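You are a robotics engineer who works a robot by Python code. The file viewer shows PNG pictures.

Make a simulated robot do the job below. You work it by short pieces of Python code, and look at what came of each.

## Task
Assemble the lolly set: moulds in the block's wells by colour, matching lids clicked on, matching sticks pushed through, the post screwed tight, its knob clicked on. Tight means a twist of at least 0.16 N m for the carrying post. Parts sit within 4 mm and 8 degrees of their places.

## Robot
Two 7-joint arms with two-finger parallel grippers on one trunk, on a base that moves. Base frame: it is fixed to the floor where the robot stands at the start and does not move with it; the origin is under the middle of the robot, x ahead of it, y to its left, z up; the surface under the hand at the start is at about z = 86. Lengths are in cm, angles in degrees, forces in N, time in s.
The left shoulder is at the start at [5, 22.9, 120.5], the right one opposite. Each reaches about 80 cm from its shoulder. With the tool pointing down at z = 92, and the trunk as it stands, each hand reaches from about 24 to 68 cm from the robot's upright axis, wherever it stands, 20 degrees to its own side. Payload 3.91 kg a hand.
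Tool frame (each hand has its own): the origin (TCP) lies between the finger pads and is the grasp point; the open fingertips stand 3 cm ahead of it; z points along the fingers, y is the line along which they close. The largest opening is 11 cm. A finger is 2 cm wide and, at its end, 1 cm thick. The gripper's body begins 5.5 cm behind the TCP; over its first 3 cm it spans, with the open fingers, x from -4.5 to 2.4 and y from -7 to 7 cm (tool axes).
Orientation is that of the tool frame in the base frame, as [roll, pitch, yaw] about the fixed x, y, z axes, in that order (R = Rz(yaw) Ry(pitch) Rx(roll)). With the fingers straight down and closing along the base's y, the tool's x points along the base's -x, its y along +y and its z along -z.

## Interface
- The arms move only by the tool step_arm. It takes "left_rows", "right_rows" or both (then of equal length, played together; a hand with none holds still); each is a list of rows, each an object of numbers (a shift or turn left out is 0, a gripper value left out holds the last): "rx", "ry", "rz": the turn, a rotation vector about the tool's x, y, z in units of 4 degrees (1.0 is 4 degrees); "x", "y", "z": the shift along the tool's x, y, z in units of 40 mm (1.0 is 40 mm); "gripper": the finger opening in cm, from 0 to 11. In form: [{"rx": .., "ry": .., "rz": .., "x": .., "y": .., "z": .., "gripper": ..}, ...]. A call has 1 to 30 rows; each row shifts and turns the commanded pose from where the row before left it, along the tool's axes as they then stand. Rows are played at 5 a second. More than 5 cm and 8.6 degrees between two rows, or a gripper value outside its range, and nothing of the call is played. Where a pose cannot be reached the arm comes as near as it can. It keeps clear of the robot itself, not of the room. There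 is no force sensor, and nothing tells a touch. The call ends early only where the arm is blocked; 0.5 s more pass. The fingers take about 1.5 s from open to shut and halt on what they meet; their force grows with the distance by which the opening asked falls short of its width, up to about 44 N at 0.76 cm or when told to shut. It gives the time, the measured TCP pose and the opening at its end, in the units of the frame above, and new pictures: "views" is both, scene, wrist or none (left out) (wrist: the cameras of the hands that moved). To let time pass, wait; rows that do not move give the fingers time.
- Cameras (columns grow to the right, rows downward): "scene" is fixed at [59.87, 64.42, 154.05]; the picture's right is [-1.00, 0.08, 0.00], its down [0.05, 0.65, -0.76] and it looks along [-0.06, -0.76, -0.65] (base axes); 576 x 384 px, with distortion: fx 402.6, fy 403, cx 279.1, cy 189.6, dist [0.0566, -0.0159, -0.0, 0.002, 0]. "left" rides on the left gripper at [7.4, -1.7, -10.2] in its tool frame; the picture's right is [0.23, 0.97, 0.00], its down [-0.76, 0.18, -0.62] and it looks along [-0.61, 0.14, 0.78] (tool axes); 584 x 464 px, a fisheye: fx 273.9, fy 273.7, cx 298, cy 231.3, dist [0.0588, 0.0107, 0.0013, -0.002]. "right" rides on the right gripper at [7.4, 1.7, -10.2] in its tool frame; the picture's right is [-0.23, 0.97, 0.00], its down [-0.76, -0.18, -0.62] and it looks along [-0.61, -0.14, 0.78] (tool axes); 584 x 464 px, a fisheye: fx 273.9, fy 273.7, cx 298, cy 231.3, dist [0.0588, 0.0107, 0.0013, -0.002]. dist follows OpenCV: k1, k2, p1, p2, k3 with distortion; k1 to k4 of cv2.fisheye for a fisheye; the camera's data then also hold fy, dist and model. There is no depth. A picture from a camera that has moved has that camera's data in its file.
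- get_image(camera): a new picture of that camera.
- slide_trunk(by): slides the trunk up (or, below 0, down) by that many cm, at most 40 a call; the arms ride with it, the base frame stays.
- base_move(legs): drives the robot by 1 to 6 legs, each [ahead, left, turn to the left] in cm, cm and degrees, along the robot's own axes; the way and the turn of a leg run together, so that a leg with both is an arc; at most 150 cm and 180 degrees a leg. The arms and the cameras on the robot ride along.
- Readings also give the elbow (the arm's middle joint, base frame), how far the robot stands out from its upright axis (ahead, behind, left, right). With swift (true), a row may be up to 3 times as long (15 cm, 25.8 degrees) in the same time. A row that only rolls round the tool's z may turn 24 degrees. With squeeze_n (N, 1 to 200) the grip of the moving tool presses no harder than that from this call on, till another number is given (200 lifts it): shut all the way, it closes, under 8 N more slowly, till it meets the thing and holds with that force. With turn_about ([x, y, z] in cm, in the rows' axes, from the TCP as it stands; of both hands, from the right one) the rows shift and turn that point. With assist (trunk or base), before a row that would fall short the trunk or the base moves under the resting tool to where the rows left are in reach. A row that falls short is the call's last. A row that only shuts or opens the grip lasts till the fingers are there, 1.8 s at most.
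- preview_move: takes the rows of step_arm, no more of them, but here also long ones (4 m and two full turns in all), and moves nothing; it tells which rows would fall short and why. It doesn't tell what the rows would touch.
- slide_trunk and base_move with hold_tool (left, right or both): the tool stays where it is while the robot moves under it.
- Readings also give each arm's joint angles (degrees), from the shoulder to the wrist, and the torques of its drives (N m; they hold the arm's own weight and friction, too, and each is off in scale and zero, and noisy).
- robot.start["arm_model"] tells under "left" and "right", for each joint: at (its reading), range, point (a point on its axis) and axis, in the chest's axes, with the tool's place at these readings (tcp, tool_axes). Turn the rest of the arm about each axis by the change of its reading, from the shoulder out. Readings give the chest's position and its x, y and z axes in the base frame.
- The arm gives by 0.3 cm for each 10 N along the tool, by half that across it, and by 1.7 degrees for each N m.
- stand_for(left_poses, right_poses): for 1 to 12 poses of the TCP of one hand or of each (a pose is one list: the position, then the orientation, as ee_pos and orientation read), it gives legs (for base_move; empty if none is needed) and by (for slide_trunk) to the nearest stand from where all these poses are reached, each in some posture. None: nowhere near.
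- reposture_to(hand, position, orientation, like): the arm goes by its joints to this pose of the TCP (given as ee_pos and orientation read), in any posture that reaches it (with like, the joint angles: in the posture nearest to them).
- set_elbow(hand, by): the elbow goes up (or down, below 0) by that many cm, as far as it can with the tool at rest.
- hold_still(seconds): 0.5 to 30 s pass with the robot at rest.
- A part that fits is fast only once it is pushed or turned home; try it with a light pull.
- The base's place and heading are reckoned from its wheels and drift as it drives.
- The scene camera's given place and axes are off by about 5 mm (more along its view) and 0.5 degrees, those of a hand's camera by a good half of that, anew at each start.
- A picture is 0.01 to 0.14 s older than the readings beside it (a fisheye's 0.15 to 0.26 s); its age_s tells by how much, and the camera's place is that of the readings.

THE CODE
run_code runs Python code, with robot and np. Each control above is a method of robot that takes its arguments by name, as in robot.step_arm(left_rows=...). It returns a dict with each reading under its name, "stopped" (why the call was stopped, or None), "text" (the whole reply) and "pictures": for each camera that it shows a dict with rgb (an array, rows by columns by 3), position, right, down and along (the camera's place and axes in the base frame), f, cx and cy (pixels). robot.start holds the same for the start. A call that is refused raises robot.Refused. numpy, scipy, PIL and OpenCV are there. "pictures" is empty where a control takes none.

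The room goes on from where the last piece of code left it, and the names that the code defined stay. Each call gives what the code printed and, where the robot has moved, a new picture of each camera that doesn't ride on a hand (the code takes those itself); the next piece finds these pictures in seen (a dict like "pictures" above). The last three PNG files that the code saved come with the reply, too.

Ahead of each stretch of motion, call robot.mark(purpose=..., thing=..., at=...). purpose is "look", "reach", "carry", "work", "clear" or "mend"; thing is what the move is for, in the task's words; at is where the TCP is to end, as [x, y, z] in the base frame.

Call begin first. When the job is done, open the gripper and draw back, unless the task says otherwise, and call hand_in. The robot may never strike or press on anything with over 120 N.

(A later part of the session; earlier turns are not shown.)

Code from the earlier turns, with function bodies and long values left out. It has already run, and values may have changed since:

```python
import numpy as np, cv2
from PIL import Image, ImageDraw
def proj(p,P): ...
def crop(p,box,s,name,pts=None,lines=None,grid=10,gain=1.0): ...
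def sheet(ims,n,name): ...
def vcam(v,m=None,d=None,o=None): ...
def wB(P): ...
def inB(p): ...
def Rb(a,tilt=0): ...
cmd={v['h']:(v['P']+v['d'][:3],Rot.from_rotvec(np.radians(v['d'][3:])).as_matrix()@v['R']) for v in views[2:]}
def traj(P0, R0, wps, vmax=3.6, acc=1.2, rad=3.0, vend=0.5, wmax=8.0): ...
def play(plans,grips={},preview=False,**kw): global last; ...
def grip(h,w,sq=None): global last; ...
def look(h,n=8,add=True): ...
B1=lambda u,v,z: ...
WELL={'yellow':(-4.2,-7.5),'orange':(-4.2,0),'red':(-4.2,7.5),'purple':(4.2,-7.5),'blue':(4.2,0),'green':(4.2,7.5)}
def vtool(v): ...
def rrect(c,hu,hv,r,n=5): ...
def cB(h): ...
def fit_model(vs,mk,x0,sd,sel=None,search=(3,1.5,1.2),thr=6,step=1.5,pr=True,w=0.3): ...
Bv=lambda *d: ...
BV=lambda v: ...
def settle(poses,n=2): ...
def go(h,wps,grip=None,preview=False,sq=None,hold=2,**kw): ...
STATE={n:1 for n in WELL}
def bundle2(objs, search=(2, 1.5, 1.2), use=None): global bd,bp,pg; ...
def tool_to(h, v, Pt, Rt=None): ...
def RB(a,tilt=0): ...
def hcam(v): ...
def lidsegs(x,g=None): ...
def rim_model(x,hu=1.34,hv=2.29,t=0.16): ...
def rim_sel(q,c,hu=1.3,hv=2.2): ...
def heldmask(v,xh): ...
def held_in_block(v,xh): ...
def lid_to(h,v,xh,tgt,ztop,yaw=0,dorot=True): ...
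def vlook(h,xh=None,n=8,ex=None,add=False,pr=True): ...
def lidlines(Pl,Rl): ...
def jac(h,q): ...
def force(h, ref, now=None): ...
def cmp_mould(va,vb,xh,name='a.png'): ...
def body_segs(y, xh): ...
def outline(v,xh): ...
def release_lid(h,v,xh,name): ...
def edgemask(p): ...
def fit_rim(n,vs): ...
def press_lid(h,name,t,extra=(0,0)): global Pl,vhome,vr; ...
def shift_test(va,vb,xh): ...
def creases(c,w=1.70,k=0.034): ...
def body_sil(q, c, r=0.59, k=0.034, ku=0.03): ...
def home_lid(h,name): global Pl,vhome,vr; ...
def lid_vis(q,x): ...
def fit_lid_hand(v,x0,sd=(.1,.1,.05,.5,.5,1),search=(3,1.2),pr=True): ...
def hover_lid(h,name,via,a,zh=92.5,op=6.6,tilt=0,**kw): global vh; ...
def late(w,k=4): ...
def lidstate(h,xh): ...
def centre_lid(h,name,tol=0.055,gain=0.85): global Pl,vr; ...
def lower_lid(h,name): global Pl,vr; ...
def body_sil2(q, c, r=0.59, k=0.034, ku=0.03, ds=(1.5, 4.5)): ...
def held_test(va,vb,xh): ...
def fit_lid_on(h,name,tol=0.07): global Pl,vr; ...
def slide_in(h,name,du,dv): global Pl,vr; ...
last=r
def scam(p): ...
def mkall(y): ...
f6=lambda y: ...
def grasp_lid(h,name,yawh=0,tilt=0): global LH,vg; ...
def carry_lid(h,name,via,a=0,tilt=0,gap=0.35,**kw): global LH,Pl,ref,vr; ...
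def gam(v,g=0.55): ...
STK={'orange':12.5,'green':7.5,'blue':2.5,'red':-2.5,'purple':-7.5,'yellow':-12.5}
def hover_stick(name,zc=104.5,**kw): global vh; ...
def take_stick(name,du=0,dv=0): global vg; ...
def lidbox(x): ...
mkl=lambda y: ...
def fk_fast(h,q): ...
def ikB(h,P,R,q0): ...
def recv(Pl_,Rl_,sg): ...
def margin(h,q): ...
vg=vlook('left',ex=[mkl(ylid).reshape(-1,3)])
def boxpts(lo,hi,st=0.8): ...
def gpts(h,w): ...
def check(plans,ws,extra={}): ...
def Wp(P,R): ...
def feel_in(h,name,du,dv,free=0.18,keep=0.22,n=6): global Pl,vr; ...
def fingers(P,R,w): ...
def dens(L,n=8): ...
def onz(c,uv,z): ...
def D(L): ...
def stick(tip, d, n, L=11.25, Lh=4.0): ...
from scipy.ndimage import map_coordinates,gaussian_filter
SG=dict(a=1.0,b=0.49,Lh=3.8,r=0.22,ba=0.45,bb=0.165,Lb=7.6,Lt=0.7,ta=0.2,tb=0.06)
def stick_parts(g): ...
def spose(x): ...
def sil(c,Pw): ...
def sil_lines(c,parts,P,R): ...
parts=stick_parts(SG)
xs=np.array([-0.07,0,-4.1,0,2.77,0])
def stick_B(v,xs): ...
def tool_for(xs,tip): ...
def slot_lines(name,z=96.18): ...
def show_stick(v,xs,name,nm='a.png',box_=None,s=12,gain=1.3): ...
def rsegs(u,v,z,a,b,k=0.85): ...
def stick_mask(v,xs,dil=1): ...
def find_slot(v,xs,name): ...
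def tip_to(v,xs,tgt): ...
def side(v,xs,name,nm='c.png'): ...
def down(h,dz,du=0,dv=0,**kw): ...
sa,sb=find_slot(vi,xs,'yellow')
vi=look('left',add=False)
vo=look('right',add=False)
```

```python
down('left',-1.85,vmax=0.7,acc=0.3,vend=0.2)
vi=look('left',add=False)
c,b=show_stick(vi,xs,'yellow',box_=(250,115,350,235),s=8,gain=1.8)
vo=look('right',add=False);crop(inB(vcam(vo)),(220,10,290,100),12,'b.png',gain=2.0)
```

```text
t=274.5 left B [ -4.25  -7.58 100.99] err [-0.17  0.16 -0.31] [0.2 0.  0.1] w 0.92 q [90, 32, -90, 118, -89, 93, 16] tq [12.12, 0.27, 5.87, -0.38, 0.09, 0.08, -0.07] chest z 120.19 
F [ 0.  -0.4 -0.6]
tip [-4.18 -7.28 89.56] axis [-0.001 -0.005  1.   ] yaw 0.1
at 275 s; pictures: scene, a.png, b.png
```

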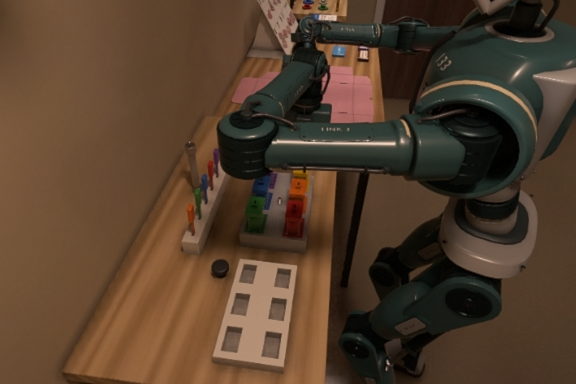

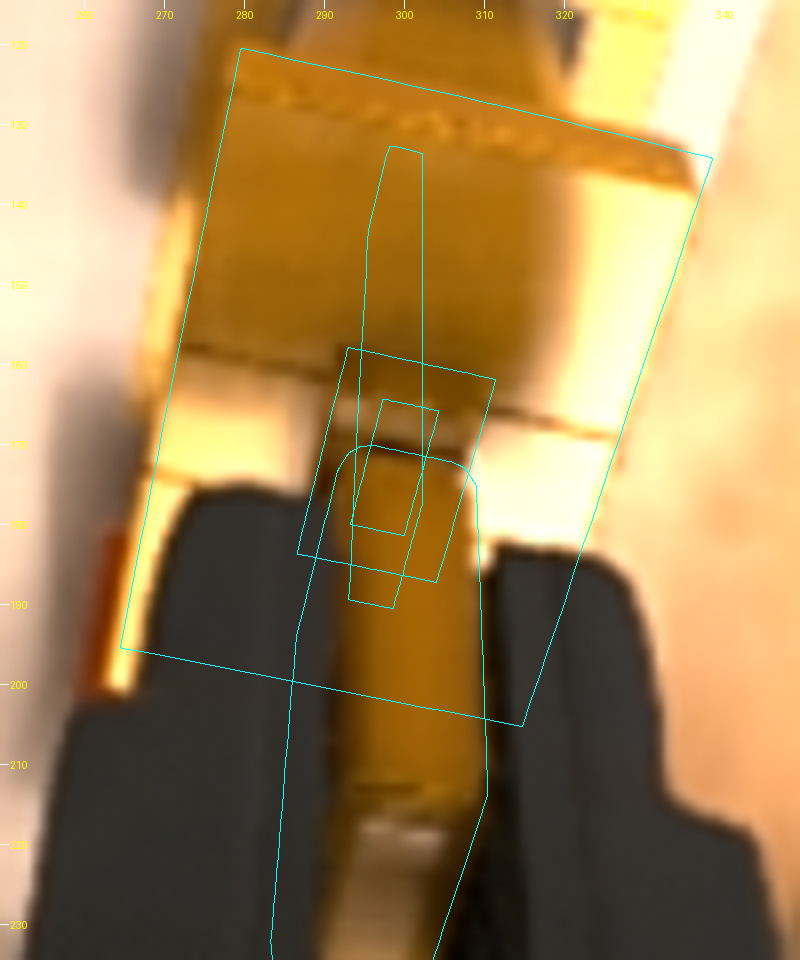

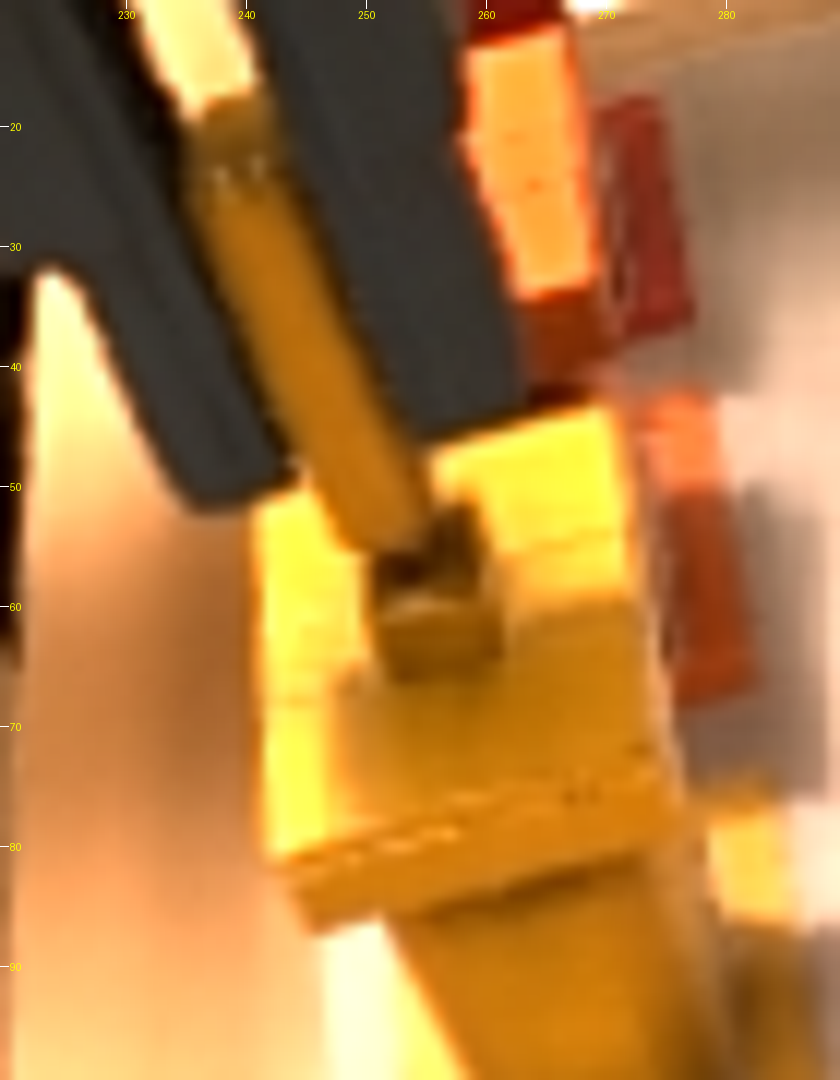

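```python
ref=last
down('left',0.95,vmax=0.5,acc=0.3,vend=0.15,hold=1)
def release_stick(name):
    m=cB('left');robot.mark(purpose='clear',thing=name+' stick',at=B1(m[0],m[1],104.5).round(1).tolist())
    grip('left',3.2);STATE[name]=3
def fetch_stick(name,zc=104.8):
    global vg
    m=cB('left');s_=STK[name]+0.1
    robot.mark(purpose='reach',thing=name+' stick',at=B1(17.15,s_,98.1).round(1).tolist())
    go('left',[(B1(m[0],m[1],zc+.3),None),(B1(17.2,s_,zc),Rb(90)),(B1(17.2,s_,98.25),None)],rad=2.0,vend=0.3,hold=1)
    grip('left',0,sq=30);vg=look('left',add=False);assert 0.6<last['left_width']<1.3
release_stick('yellow')
vi=look('left',add=False);crop(inB(vcam(vi)),(250,115,350,235),8,'a.png',gain=1.8)
vo=look('right',add=False);crop(inB(vcam(vo)),(220,10,290,100),12,'b.png',gain=2.0)
```

```text
t=275.6 left B [ -4.16  -7.67 100.48] err [-0.08  0.08  0.13] [ 0.3 -0.1  0.1] w 0.92 q [89, 32, -91, 118, -90, 92, 16] tq [8.61, -0.66, 2.94, -0.44, -0.3, -0.25, -0.02] chest z 120.19 
F [-0.6  1.8 11.6]
t=276.4 left B [-4.09 -7.49 99.87] err [-0.01  0.26 -0.48] [0.3 0.  0.1] w 3.25 q [89, 33, -91, 118, -91, 92, 16] tq [12.08, 0.38, 5.77, 0.07, 0.0, 0.05, 0.0] chest z 120.26
at 276 s; pictures: scene, a.png, b.png
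```

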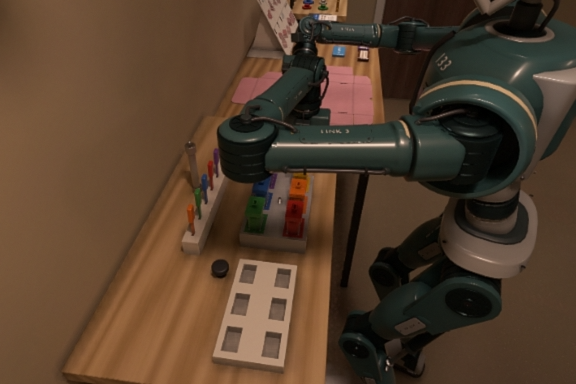

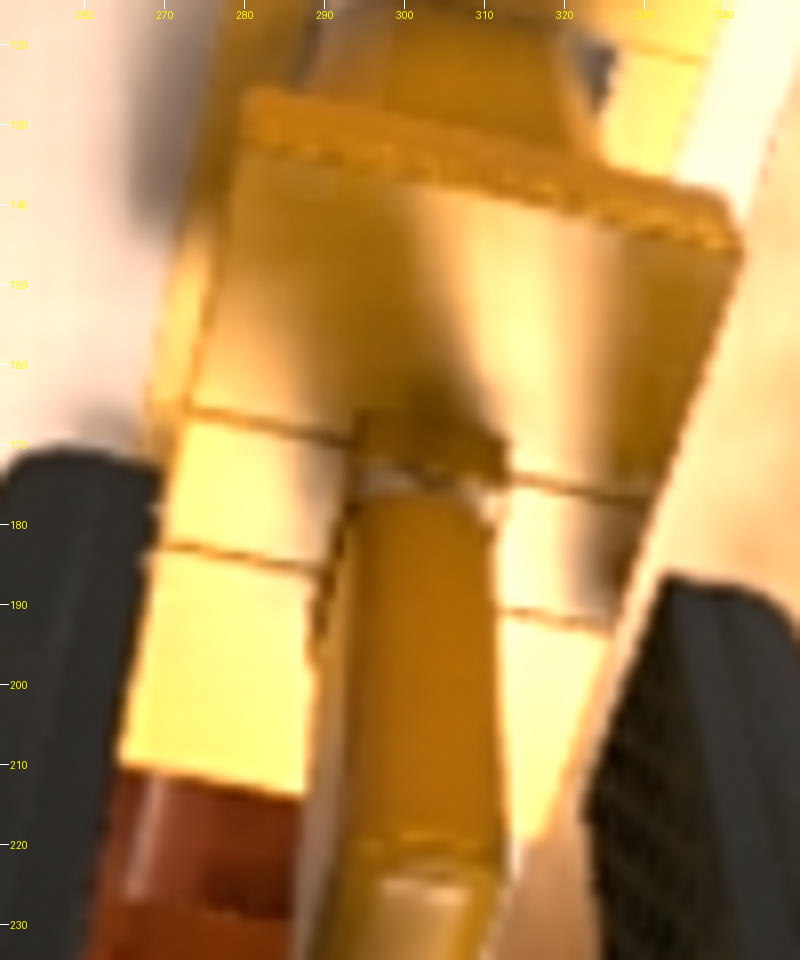

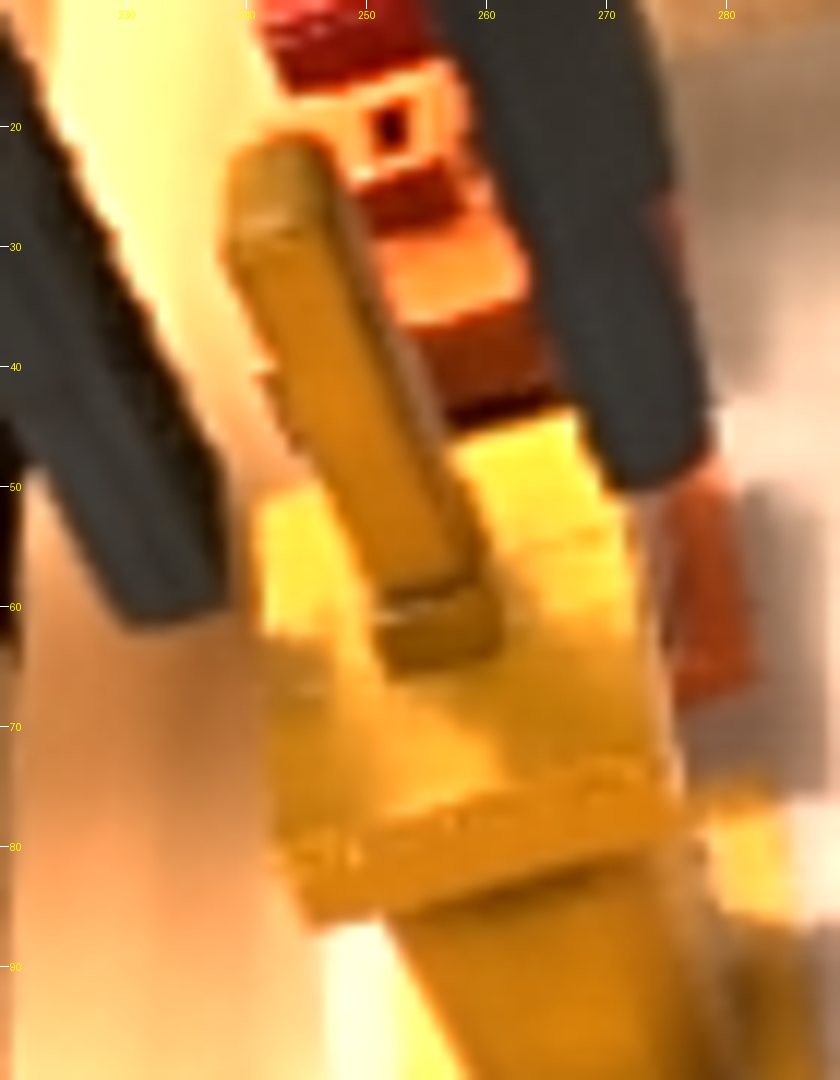

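```python
fetch_stick('orange')
P,R=vtool(vg);print(P.round(2))
xs=np.array([0,0,-4.15,0,0,0.])
ch=hcam(vg);Ps,Rs=spose(xs)
crop(ch,(260,110,340,260),8,'a.png',gain=1.5,lines=sil_lines(ch,parts,Ps,Rs)+D([rrect((0,0,89.55-P[2]),.55,.25,.01)]))
crop(ch,(260,110,340,260),8,'b.png',gain=1.5)
```

```text
t=279.7 left B [17.16 12.52 98.13] err [-0.04 -0.08 -0.12] [ 0.4 -0.2 -0.1] w 3.25 q [85, 59, -89, 90, -93, 87, -39] tq [12.18, 0.19, 6.07, -0.03, -0.05, -0.01, 0.0] chest z 120.35 
t=281.0 left B [17.01 12.62 98.01] err [-0.19  0.02 -0.24] [ 0.4 -0.2 -0. ] w 0.91 q [85, 60, -89, 90, -93, 87, -39] tq [12.29, 0.49, 6.24, -0.02, 0.06, 0.03, -0.03] chest z 120.35 
[17.03 12.65 98.07]
at 281 s; pictures: scene, a.png, b.png
```

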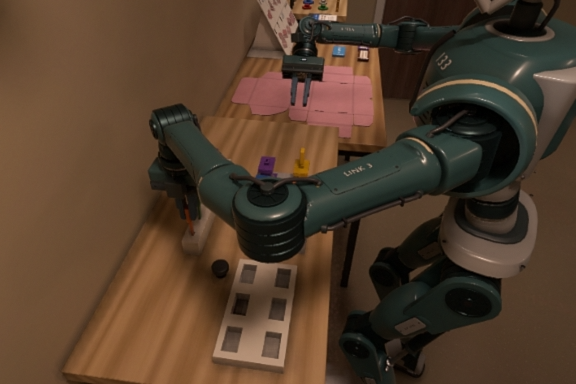

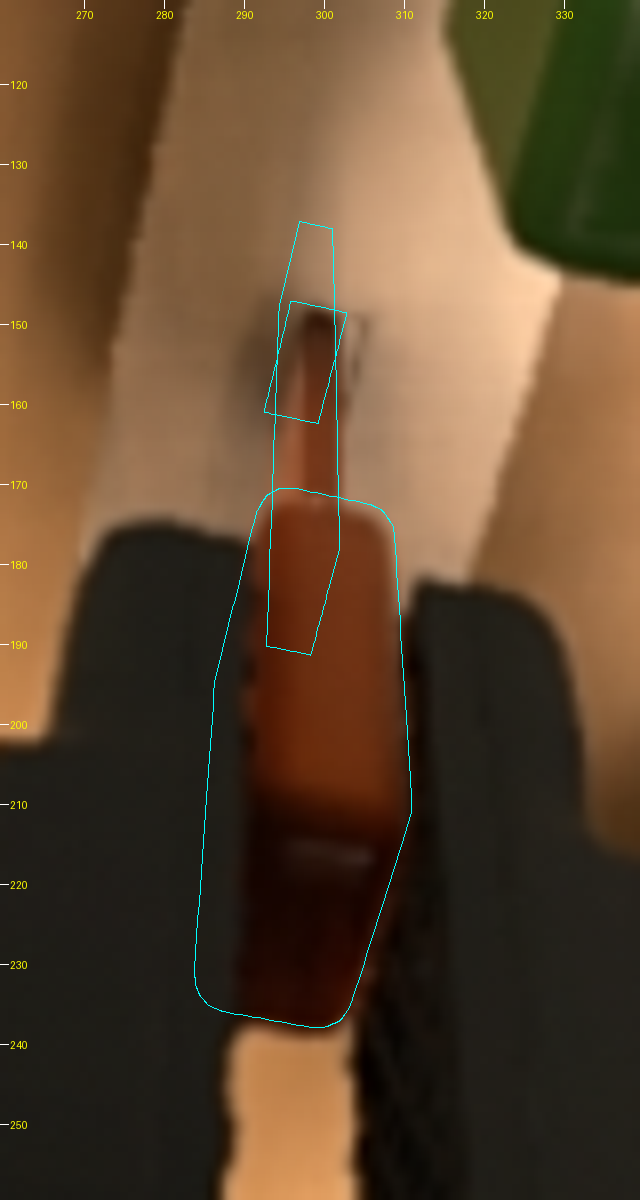

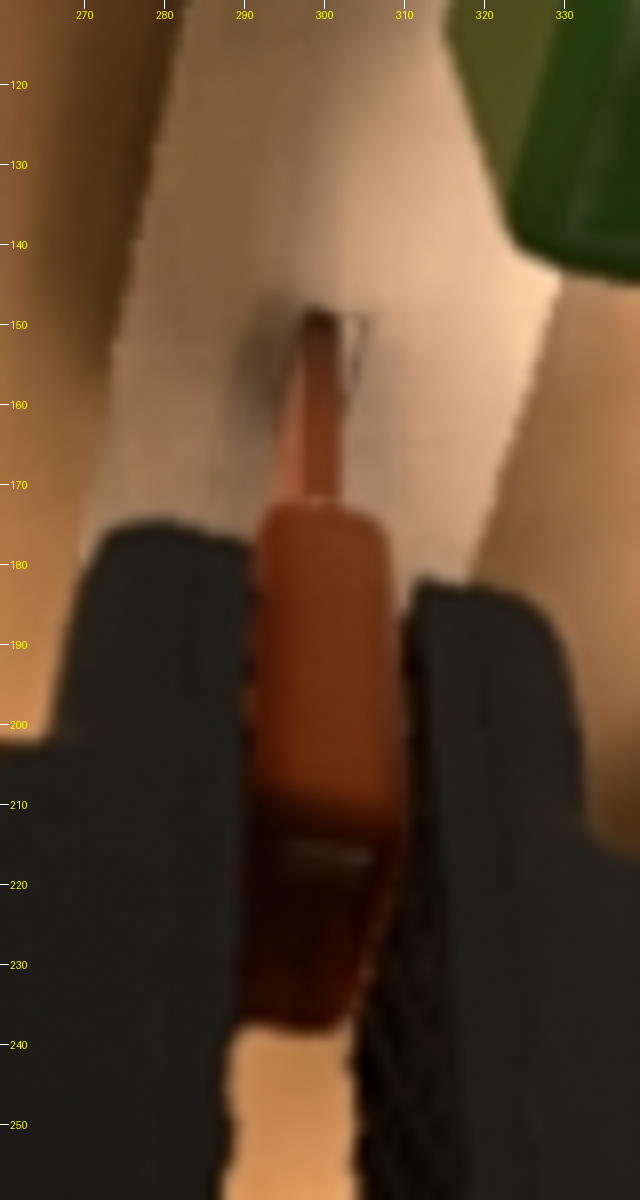

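```python
def carry_stick(name,xs):
    global vi,ref,sa,sb
    m=cB('left');w=WELL[name];Pv,Rv=tool_for(xs,(w[0]+.1,w[1]+.12,96.95))
    robot.mark(purpose='carry',thing=name+' stick',at=B1(w[0],w[1],100.4).round(1).tolist())
    f=(m[0]-12)/(m[0]-Pv[0]);mid=m+(Pv-m)*f
    wps=[(B1(m[0],m[1],104.6),None),Wp((12,mid[1],110.3),Rv),Wp((Pv[0],Pv[1],110.3),Rv),Wp(Pv+[0,0,.25],Rv)]
    pl=traj(*cmd['left'],wps,rad=1.6,vend=0.3,vmax=3.2,acc=1.0)
    T=np.array([wB(P+R@[0,0,11.7])[0] for P,R in pl]);print('lowest tip over the block',T[(T[:,0]<8)][:,2].round(1))
    play({'left':settle(pl)});ref=last
    vi=look('left',add=False)
def tiprow(v):
    pass
xs=np.array([0.03,0,-4.1,0,0,0.])
carry_stick('orange',xs)
sa,sb=find_slot(vi,xs,'orange')
c,b=show_stick(vi,xs,'orange',gain=1.6);crop(c,b,12,'b.png',gain=1.6);side(vi,xs,'orange')
```

```text
lowest tip over the block [98.6 98.6 98.6 98.6 98.6 98.4 97.4 97.1]
t=284.5 left B [-4.260e+00 -3.000e-02  1.087e+02] err [-0.16 -0.12 -0.15] [ 0.4 -0.2 -0. ] w 0.93 q [98, 49, -83, 128, -78, 97, 10] tq [9.73, -1.1, 5.23, -1.45, -0.02, 0.01, -0.01] chest z 120.74 
fit [-4.27  0.2 ] [136] [np.float64(0.26)]
fit [-4.22  0.12] [18] [np.float64(0.14)]
tip [-4.18  0.17 97.09] axis [-0.002 -0.007  1.   ] yaw -0.0
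at 285 s; pictures: scene, a.png, b.png, c.png
```

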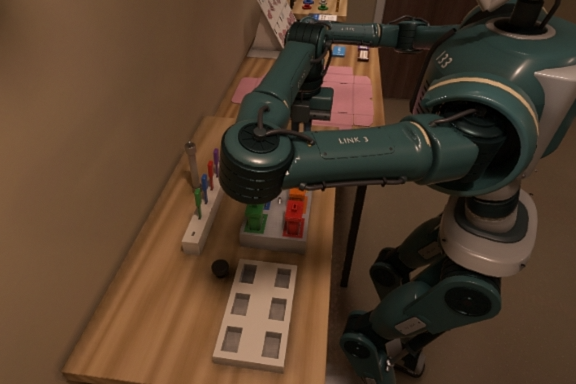

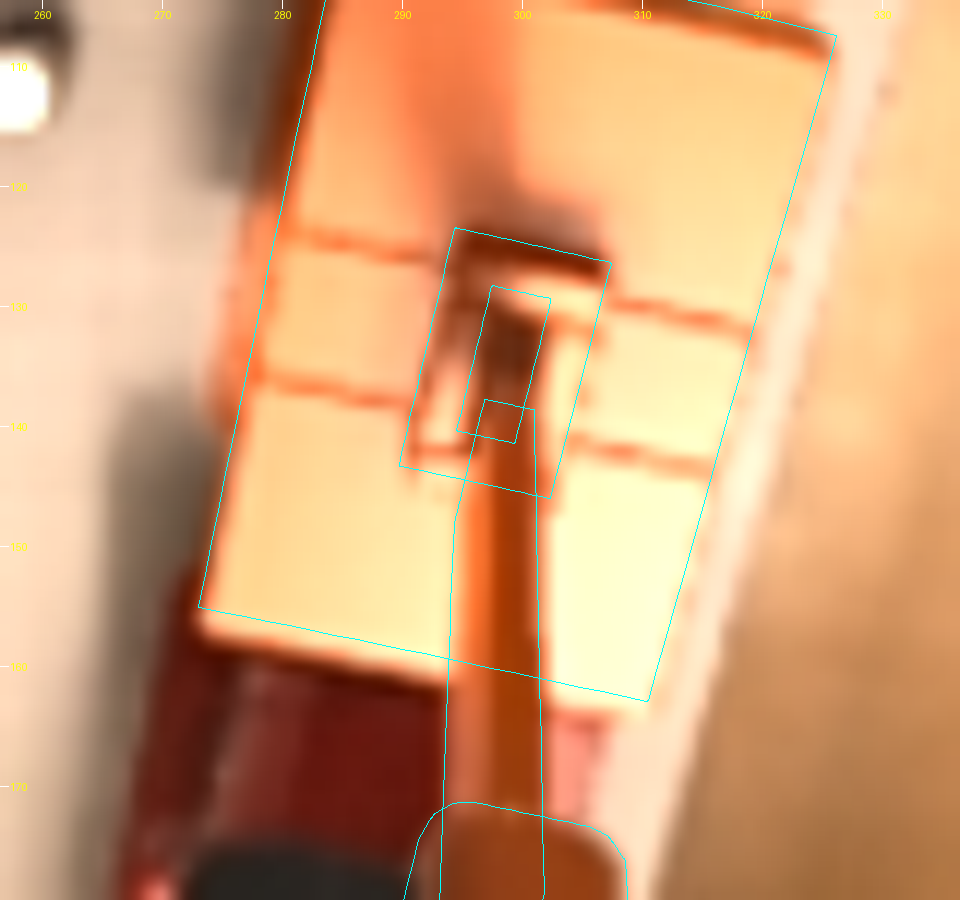

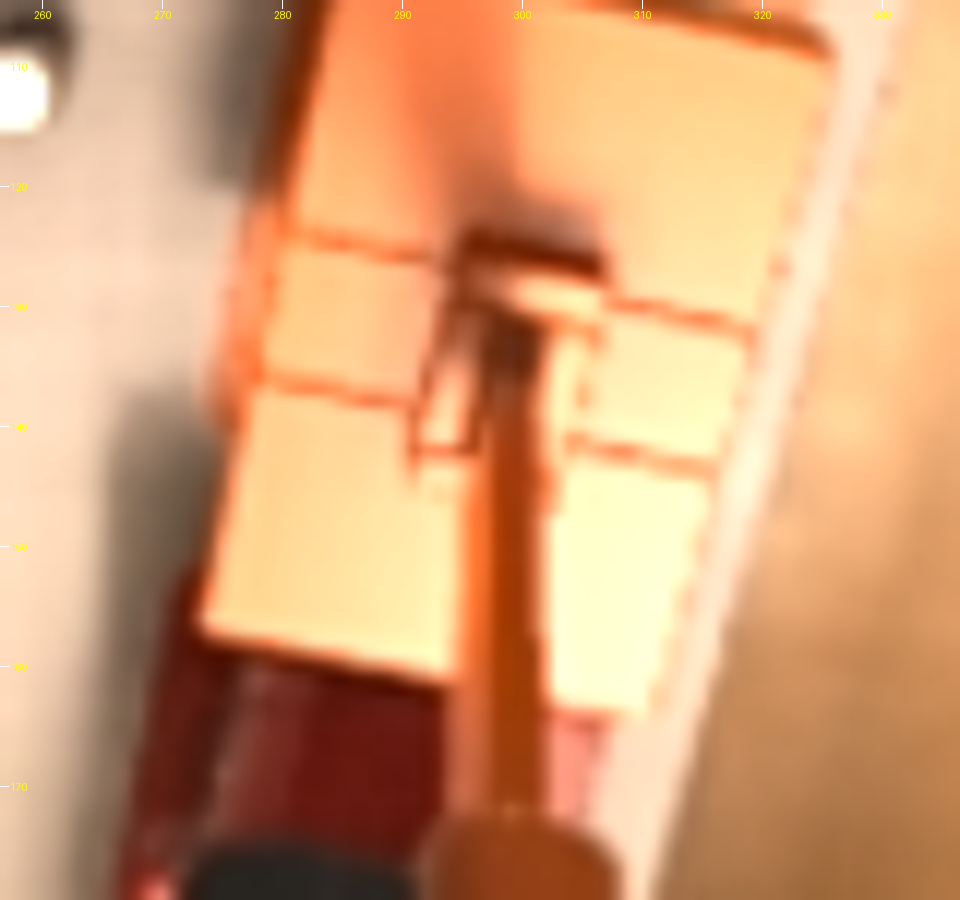

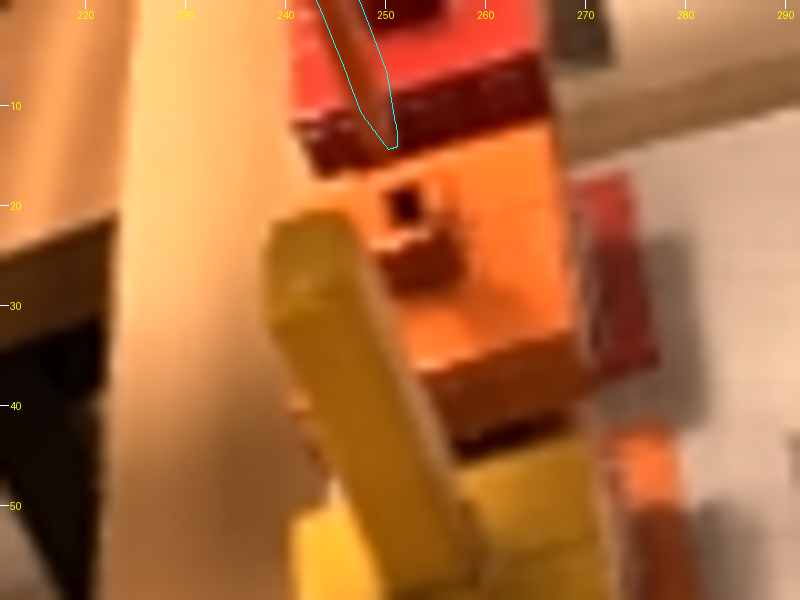

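```python
def insert_stick(name,du=0,dv=0):
    global ref,vi
    w=WELL[name];robot.mark(purpose='work',thing=name+' stick',at=B1(w[0],w[1],100.4).round(1).tolist())
    t0,_=stick_B(vi,xs);p0=vtool(vi)[0];c0=cmd['left'][0].copy();dz=t0[2]-95.35
    go('left',[(c0+Bv(du,dv,-0.45),None),(c0+Bv(du,dv,-dz),None)],vmax=0.7,acc=0.35,vend=0.4,rad=0.2,hold=0)
    F=force('left',ref);print('F',F)
    assert F[2]<5,'tip did not enter'
    p=wB(np.array(last['left_ee_pos']))[0];e=(p-p0)[:2]-[du,dv];print('drift',e.round(2))
    m=cB('left');zc=96.37-xs[2]-0.1     # commanded height for a press of about 10 N
    go('left',[(B1(m[0]-0.6*e[0],m[1]-0.6*e[1],zc),None)],vmax=1.3,acc=0.5,vend=0.15,hold=1)
    F=force('left',ref);print('F',F)
    vi=look('left',add=False);tip,M_=stick_B(vi,xs);print('shoulder',(tip+SG['Lb']*M_[:,2]).round(2))
    return F
F=insert_stick('orange',-0.06,0.0)
crop(inB(vcam(vi)),(250,115,350,235),8,'a.png',gain=1.8)
vo=look('right',add=False);crop(inB(vcam(vo)),(220,0,290,70),12,'b.png',gain=2.0)
```

```text
t=285.7 left B [-4.3400e+00  8.0000e-02  1.0675e+02] err [-0.18 -0.01 -0.36] [ 0.4 -0.2 -0.1] w 0.93 q [95, 49, -84, 129, -82, 96, 10] tq [10.0, 0.07, 5.04, -0.92, -0.03, -0.02, 0.0] chest z 120.74 
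F [ 0.4 -0.5  0.2]
drift [-0.07  0.01]
t=287.6 left B [ -4.26   0.27 100.45] err [-0.14  0.19  0.08] [ 0.4 -0.3 -0. ] w 0.93 q [90, 50, -92, 130, -91, 89, 10] tq [6.62, 0.51, 2.79, 0.03, -0.2, -0.01, -0.05] chest z 120.05 
F [ 1.1 -0.7  8.8]
shoulder [-4.24  0.35 96.45]
at 288 s; pictures: scene, a.png, b.png
```

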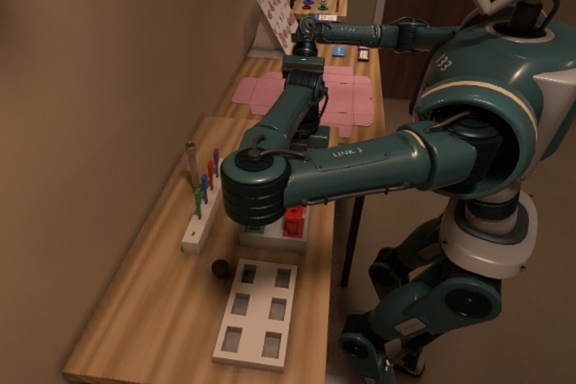

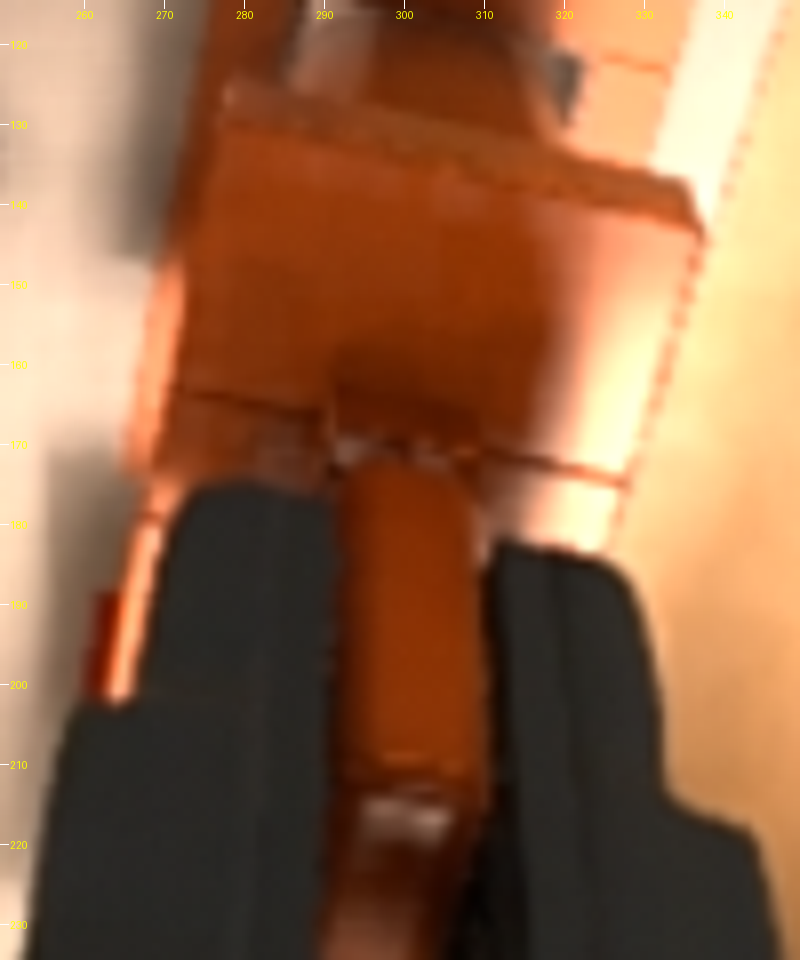

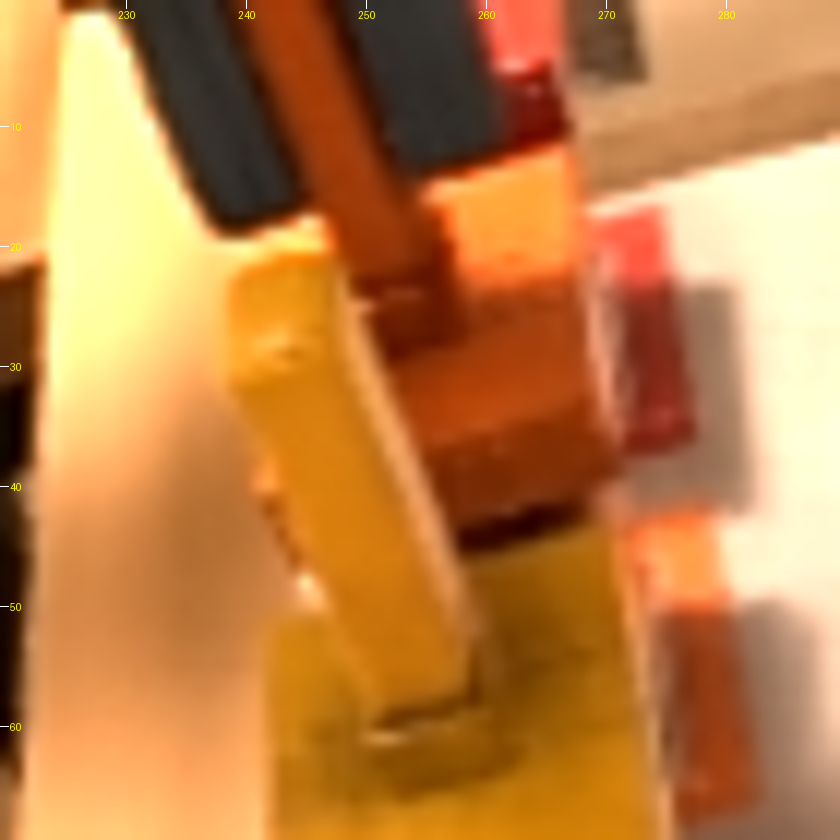

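```python
def show_grasp(xs):
    P,R=vtool(vg);print('tool',P.round(2))
    ch=hcam(vg);Ps,Rs=spose(xs)
    crop(ch,(265,125,335,250),7,'t.png',gain=2.0,lines=sil_lines(ch,parts,Ps,Rs)+D([rrect((0,0,89.55-P[2]),.55,.25,.01)]));i1=Image.open('t.png').copy()
    crop(ch,(265,125,335,250),7,'t.png',gain=2.0);i2=Image.open('t.png').copy();sheet([i1,i2],2,'t.png')
release_stick('orange')
fetch_stick('red')
show_grasp(xs)
```

```text
t=288.4 left B [ -4.22   0.25 100.12] err [-0.1   0.16 -0.25] [ 0.4 -0.3 -0. ] w 3.19 q [90, 50, -92, 130, -92, 89, 10] tq [10.62, 0.25, 5.31, -0.13, 0.02, 0.03, -0.03] chest z 120.14 
t=291.5 left B [17.16 -2.44 98.04] err [-0.04 -0.04 -0.21] [ 0.4 -0.3 -0. ] w 3.19 q [87, 37, -91, 79, -92, 87, -27] tq [14.81, 0.2, 6.03, -0.24, -0.02, -0.07, -0.01] chest z 120.04 
t=292.9 left B [17.16 -2.42 98.03] err [-0.04 -0.02 -0.22] [ 0.1  0.3 -0.1] w 0.92 q [87, 37, -91, 78, -92, 87, -28] tq [15.39, 0.18, 6.29, -0.99, -0.49, -0.13, -0.06] chest z 120.04 
tool [17.14 -2.4  98.02]
at 293 s; pictures: scene, t.png
```

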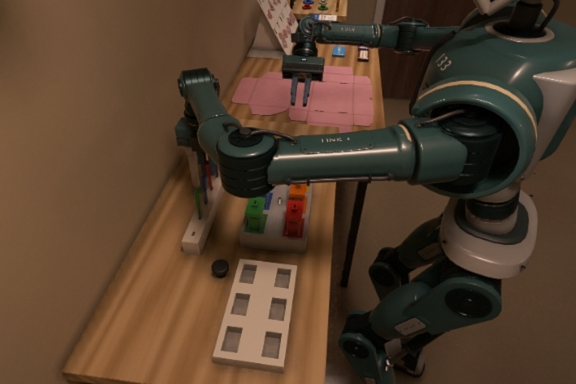

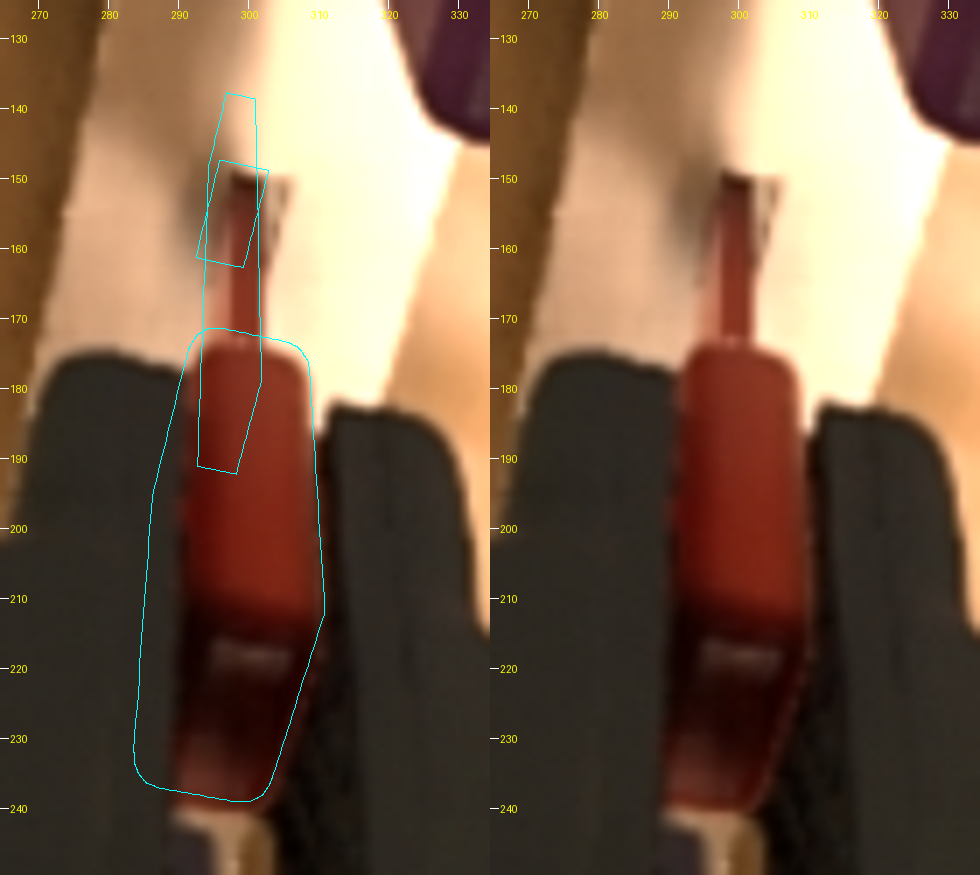

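```python
xs=np.array([0.06,0.02,-4.08,0,0.3,0.])
carry_stick('red',xs)
sa,sb=find_slot(vi,xs,'red')
def show_hover(name,gain=1.8):
    c,b=show_stick(vi,xs,name,nm='t.png',gain=gain,box_=(275,115,325,180),s=12);i1=Image.open('t.png').copy();crop(c,b,12,'t.png',gain=gain);sheet([i1,Image.open('t.png').copy()],2,'t.png')
show_hover('red')
```

```text
lowest tip over the block [98.6 98.6 98.6 98.6 98.6 98.3 97.4 97.1]
t=296.4 left B [ -4.02   7.59 108.59] err [ 0.06  0.05 -0.24] [ 0.4 -0.1 -0.1] w 0.92 q [99, 65, -83, 135, -77, 99, 1] tq [8.52, -0.84, 4.99, -1.49, 0.09, 0.03, -0.03] chest z 120.63 
fit [-4.31  7.54] [118] [np.float64(0.6)]
fit [-4.31  7.43] [26] [np.float64(0.28)]
tip [-4.09  7.78 97.06] axis [-0.    -0.007  1.   ] yaw -0.2
at 296 s; pictures: scene, t.png
```

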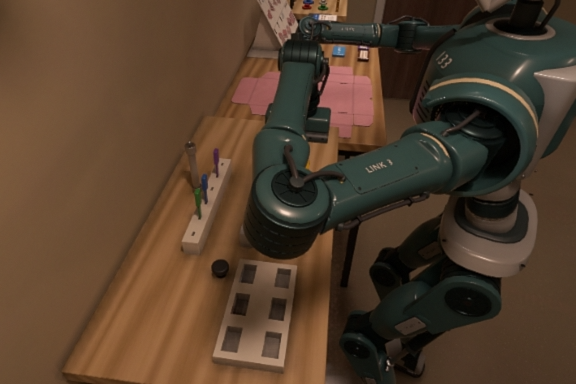

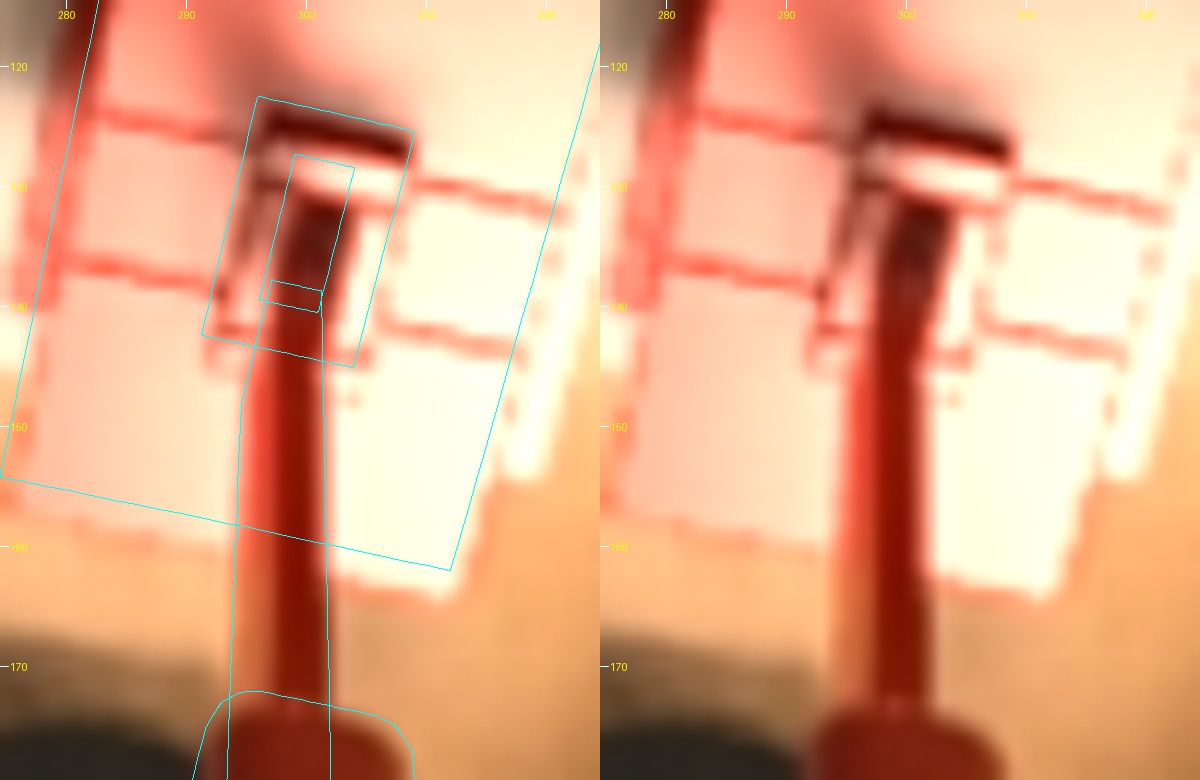

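```python
def find_slot(v,xs,name,pr=True):
    c=inB(vcam(v));w=np.array(WELL[name]);m=stick_mask(v,xs,2)
    I=gaussian_filter(np.log(v['p']['rgb'].mean(2)+10),0.4)
    # darkest slot-shaped patch against its bright frame, stick masked
    g=np.array([[a,b] for a in np.linspace(-.15,.15,4) for b in np.linspace(-.48,.48,9)])
    fr=np.array([[a,b] for a in(-.36,.36) for b in np.linspace(-.5,.5,7)]+[[a,b] for a in np.linspace(-.3,.3,7) for b in(-.70,.70)])
    def val(Q,x):
        px=proj(c,np.c_[Q+x,np.full(len(Q),96.18)]);ok=~m[px[:,1].round().astype(int),px[:,0].round().astype(int)]
        return map_coordinates(I,[px[ok,1],px[ok,0]],order=1).mean() if ok.sum()>4 else np.nan
    best=max(((np.nan_to_num(val(fr,w+[a,b])-val(g,w+[a,b]),nan=-9),a,b) for a in np.arange(-.4,.41,.02) for b in np.arange(-.4,.61,.03)))
    x0=w+best[1:];print('patch',x0.round(2))
    a=fit_model([(c,m)],lambda x:np.array(rsegs(x[0],x[1],95.35,1.74,2.65)),x0+[0,.05],[.3,.3],search=(1.5,1.2),thr=3,step=1.0)
    b=fit_model([(c,m)],lambda x:np.array(rsegs(x[0],x[1],96.18,.2,.55)),x0,[.1,.1],search=(1.2,1.2),thr=4,step=0.7)
    return a,b
def show_hover(name,sl=None,gain=1.3):
    w=WELL[name] if sl is None else sl;c=inB(vcam(vi));tip,M_=stick_B(vi,xs);b=(275,115,325,180)
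    L=D([rrect((*w,96.18),.21,.55,.01),rrect((*w,95.35),1.74,2.65,.01)])+sil_lines(c,parts,tip+SG['Lb']*M_[:,2],M_)
    crop(c,b,12,'t.png',gain=gain,lines=L);i1=Image.open('t.png').copy();crop(c,b,12,'t.png',gain=gain);sheet([i1,Image.open('t.png').copy()],2,'t.png')
    print('tip',tip.round(2),'slot',np.round(w,2))
sa,sb=find_slot(vi,xs,'red');show_hover('red',sb)
```

```text
patch [-4.3   7.79]
fit [-4.3   7.79] [134] [np.float64(0.64)]
fit [-4.32  7.72] [19] [np.float64(0.31)]
tip [-4.09  7.78 97.06] slot [-4.32  7.72]
at 296 s; pictures: t.png
```

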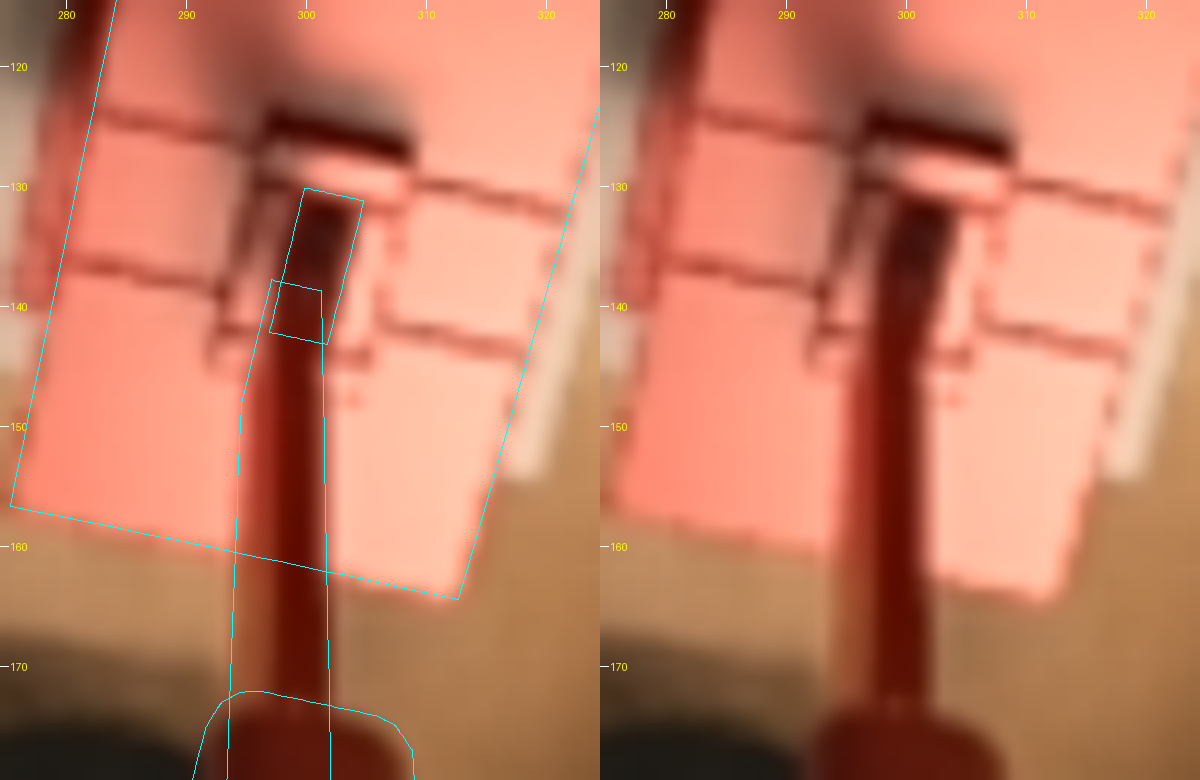

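```python
go('left',[tip_to(vi,xs,(-4.29,7.75,96.45))],vmax=0.5,acc=0.3,vend=0.15)
vi=look('left',add=False);sa,sb=find_slot(vi,xs,'red');show_hover('red',(sa+sb)/2);print(force('left',ref))
```

```text
t=297.5 left B [ -4.37   7.59 108.05] err [-0.09  0.09 -0.17] [ 0.4 -0.1 -0.1] w 0.92 q [98, 66, -84, 136, -78, 98, 1] tq [7.97, -0.41, 4.89, -1.38, 0.03, 0.02, -0.03] chest z 120.63 
patch [-4.22  7.7 ]
fit [-4.19  7.72] [135] [np.float64(0.46)]
fit [-4.19  7.62] [26] [np.float64(0.07)]
tip [-4.37  7.77 96.51] slot [-4.19  7.67]
[-0.2 -0.1  1. ]
at 298 s; pictures: scene, t.png
```

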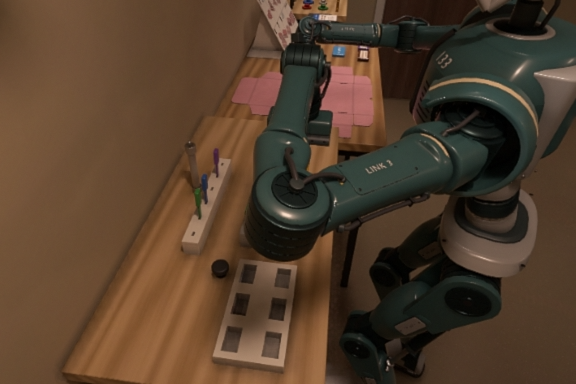

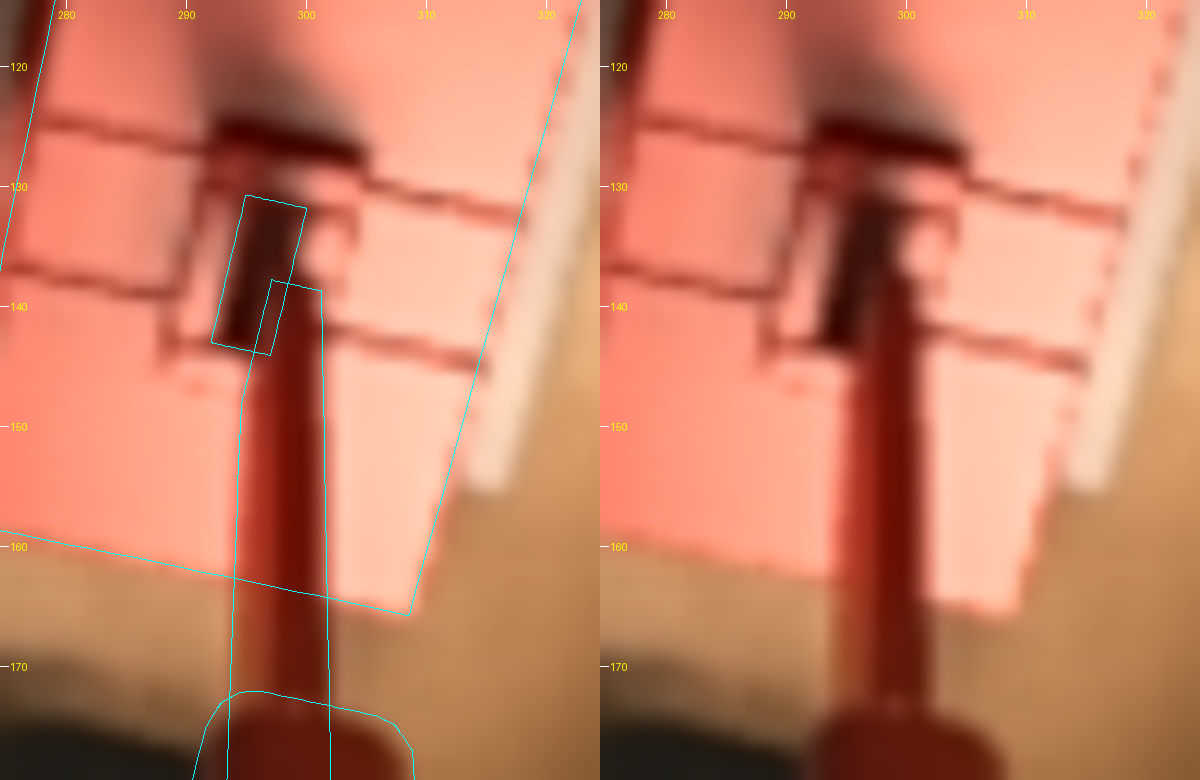

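```python
go('left',[tip_to(vi,xs,(-4.22,7.70,96.42))],vmax=0.3,acc=0.2,vend=0.1)
vi=look('left',add=False);sa,sb=find_slot(vi,xs,'red');show_hover('red',(sa+sb)/2);print(force('left',ref))
```

```text
t=298.4 left B [ -4.11   7.46 107.89] err [ 0.02  0.03 -0.23] [ 0.4 -0.1 -0.1] w 0.92 q [98, 66, -84, 136, -78, 98, 1] tq [8.51, -0.44, 5.15, -1.42, 0.11, 0.1, -0.08] chest z 120.63 
patch [-4.1   7.64]
fit [-4.07  7.71] [121] [np.float64(0.25)]
fit [-4.08  7.63] [9] [np.float64(0.06)]
tip [-4.11  7.65 96.31] slot [-4.08  7.67]
[ 0.2 -0.5 -0.7]
at 298 s; pictures: scene, t.png
```

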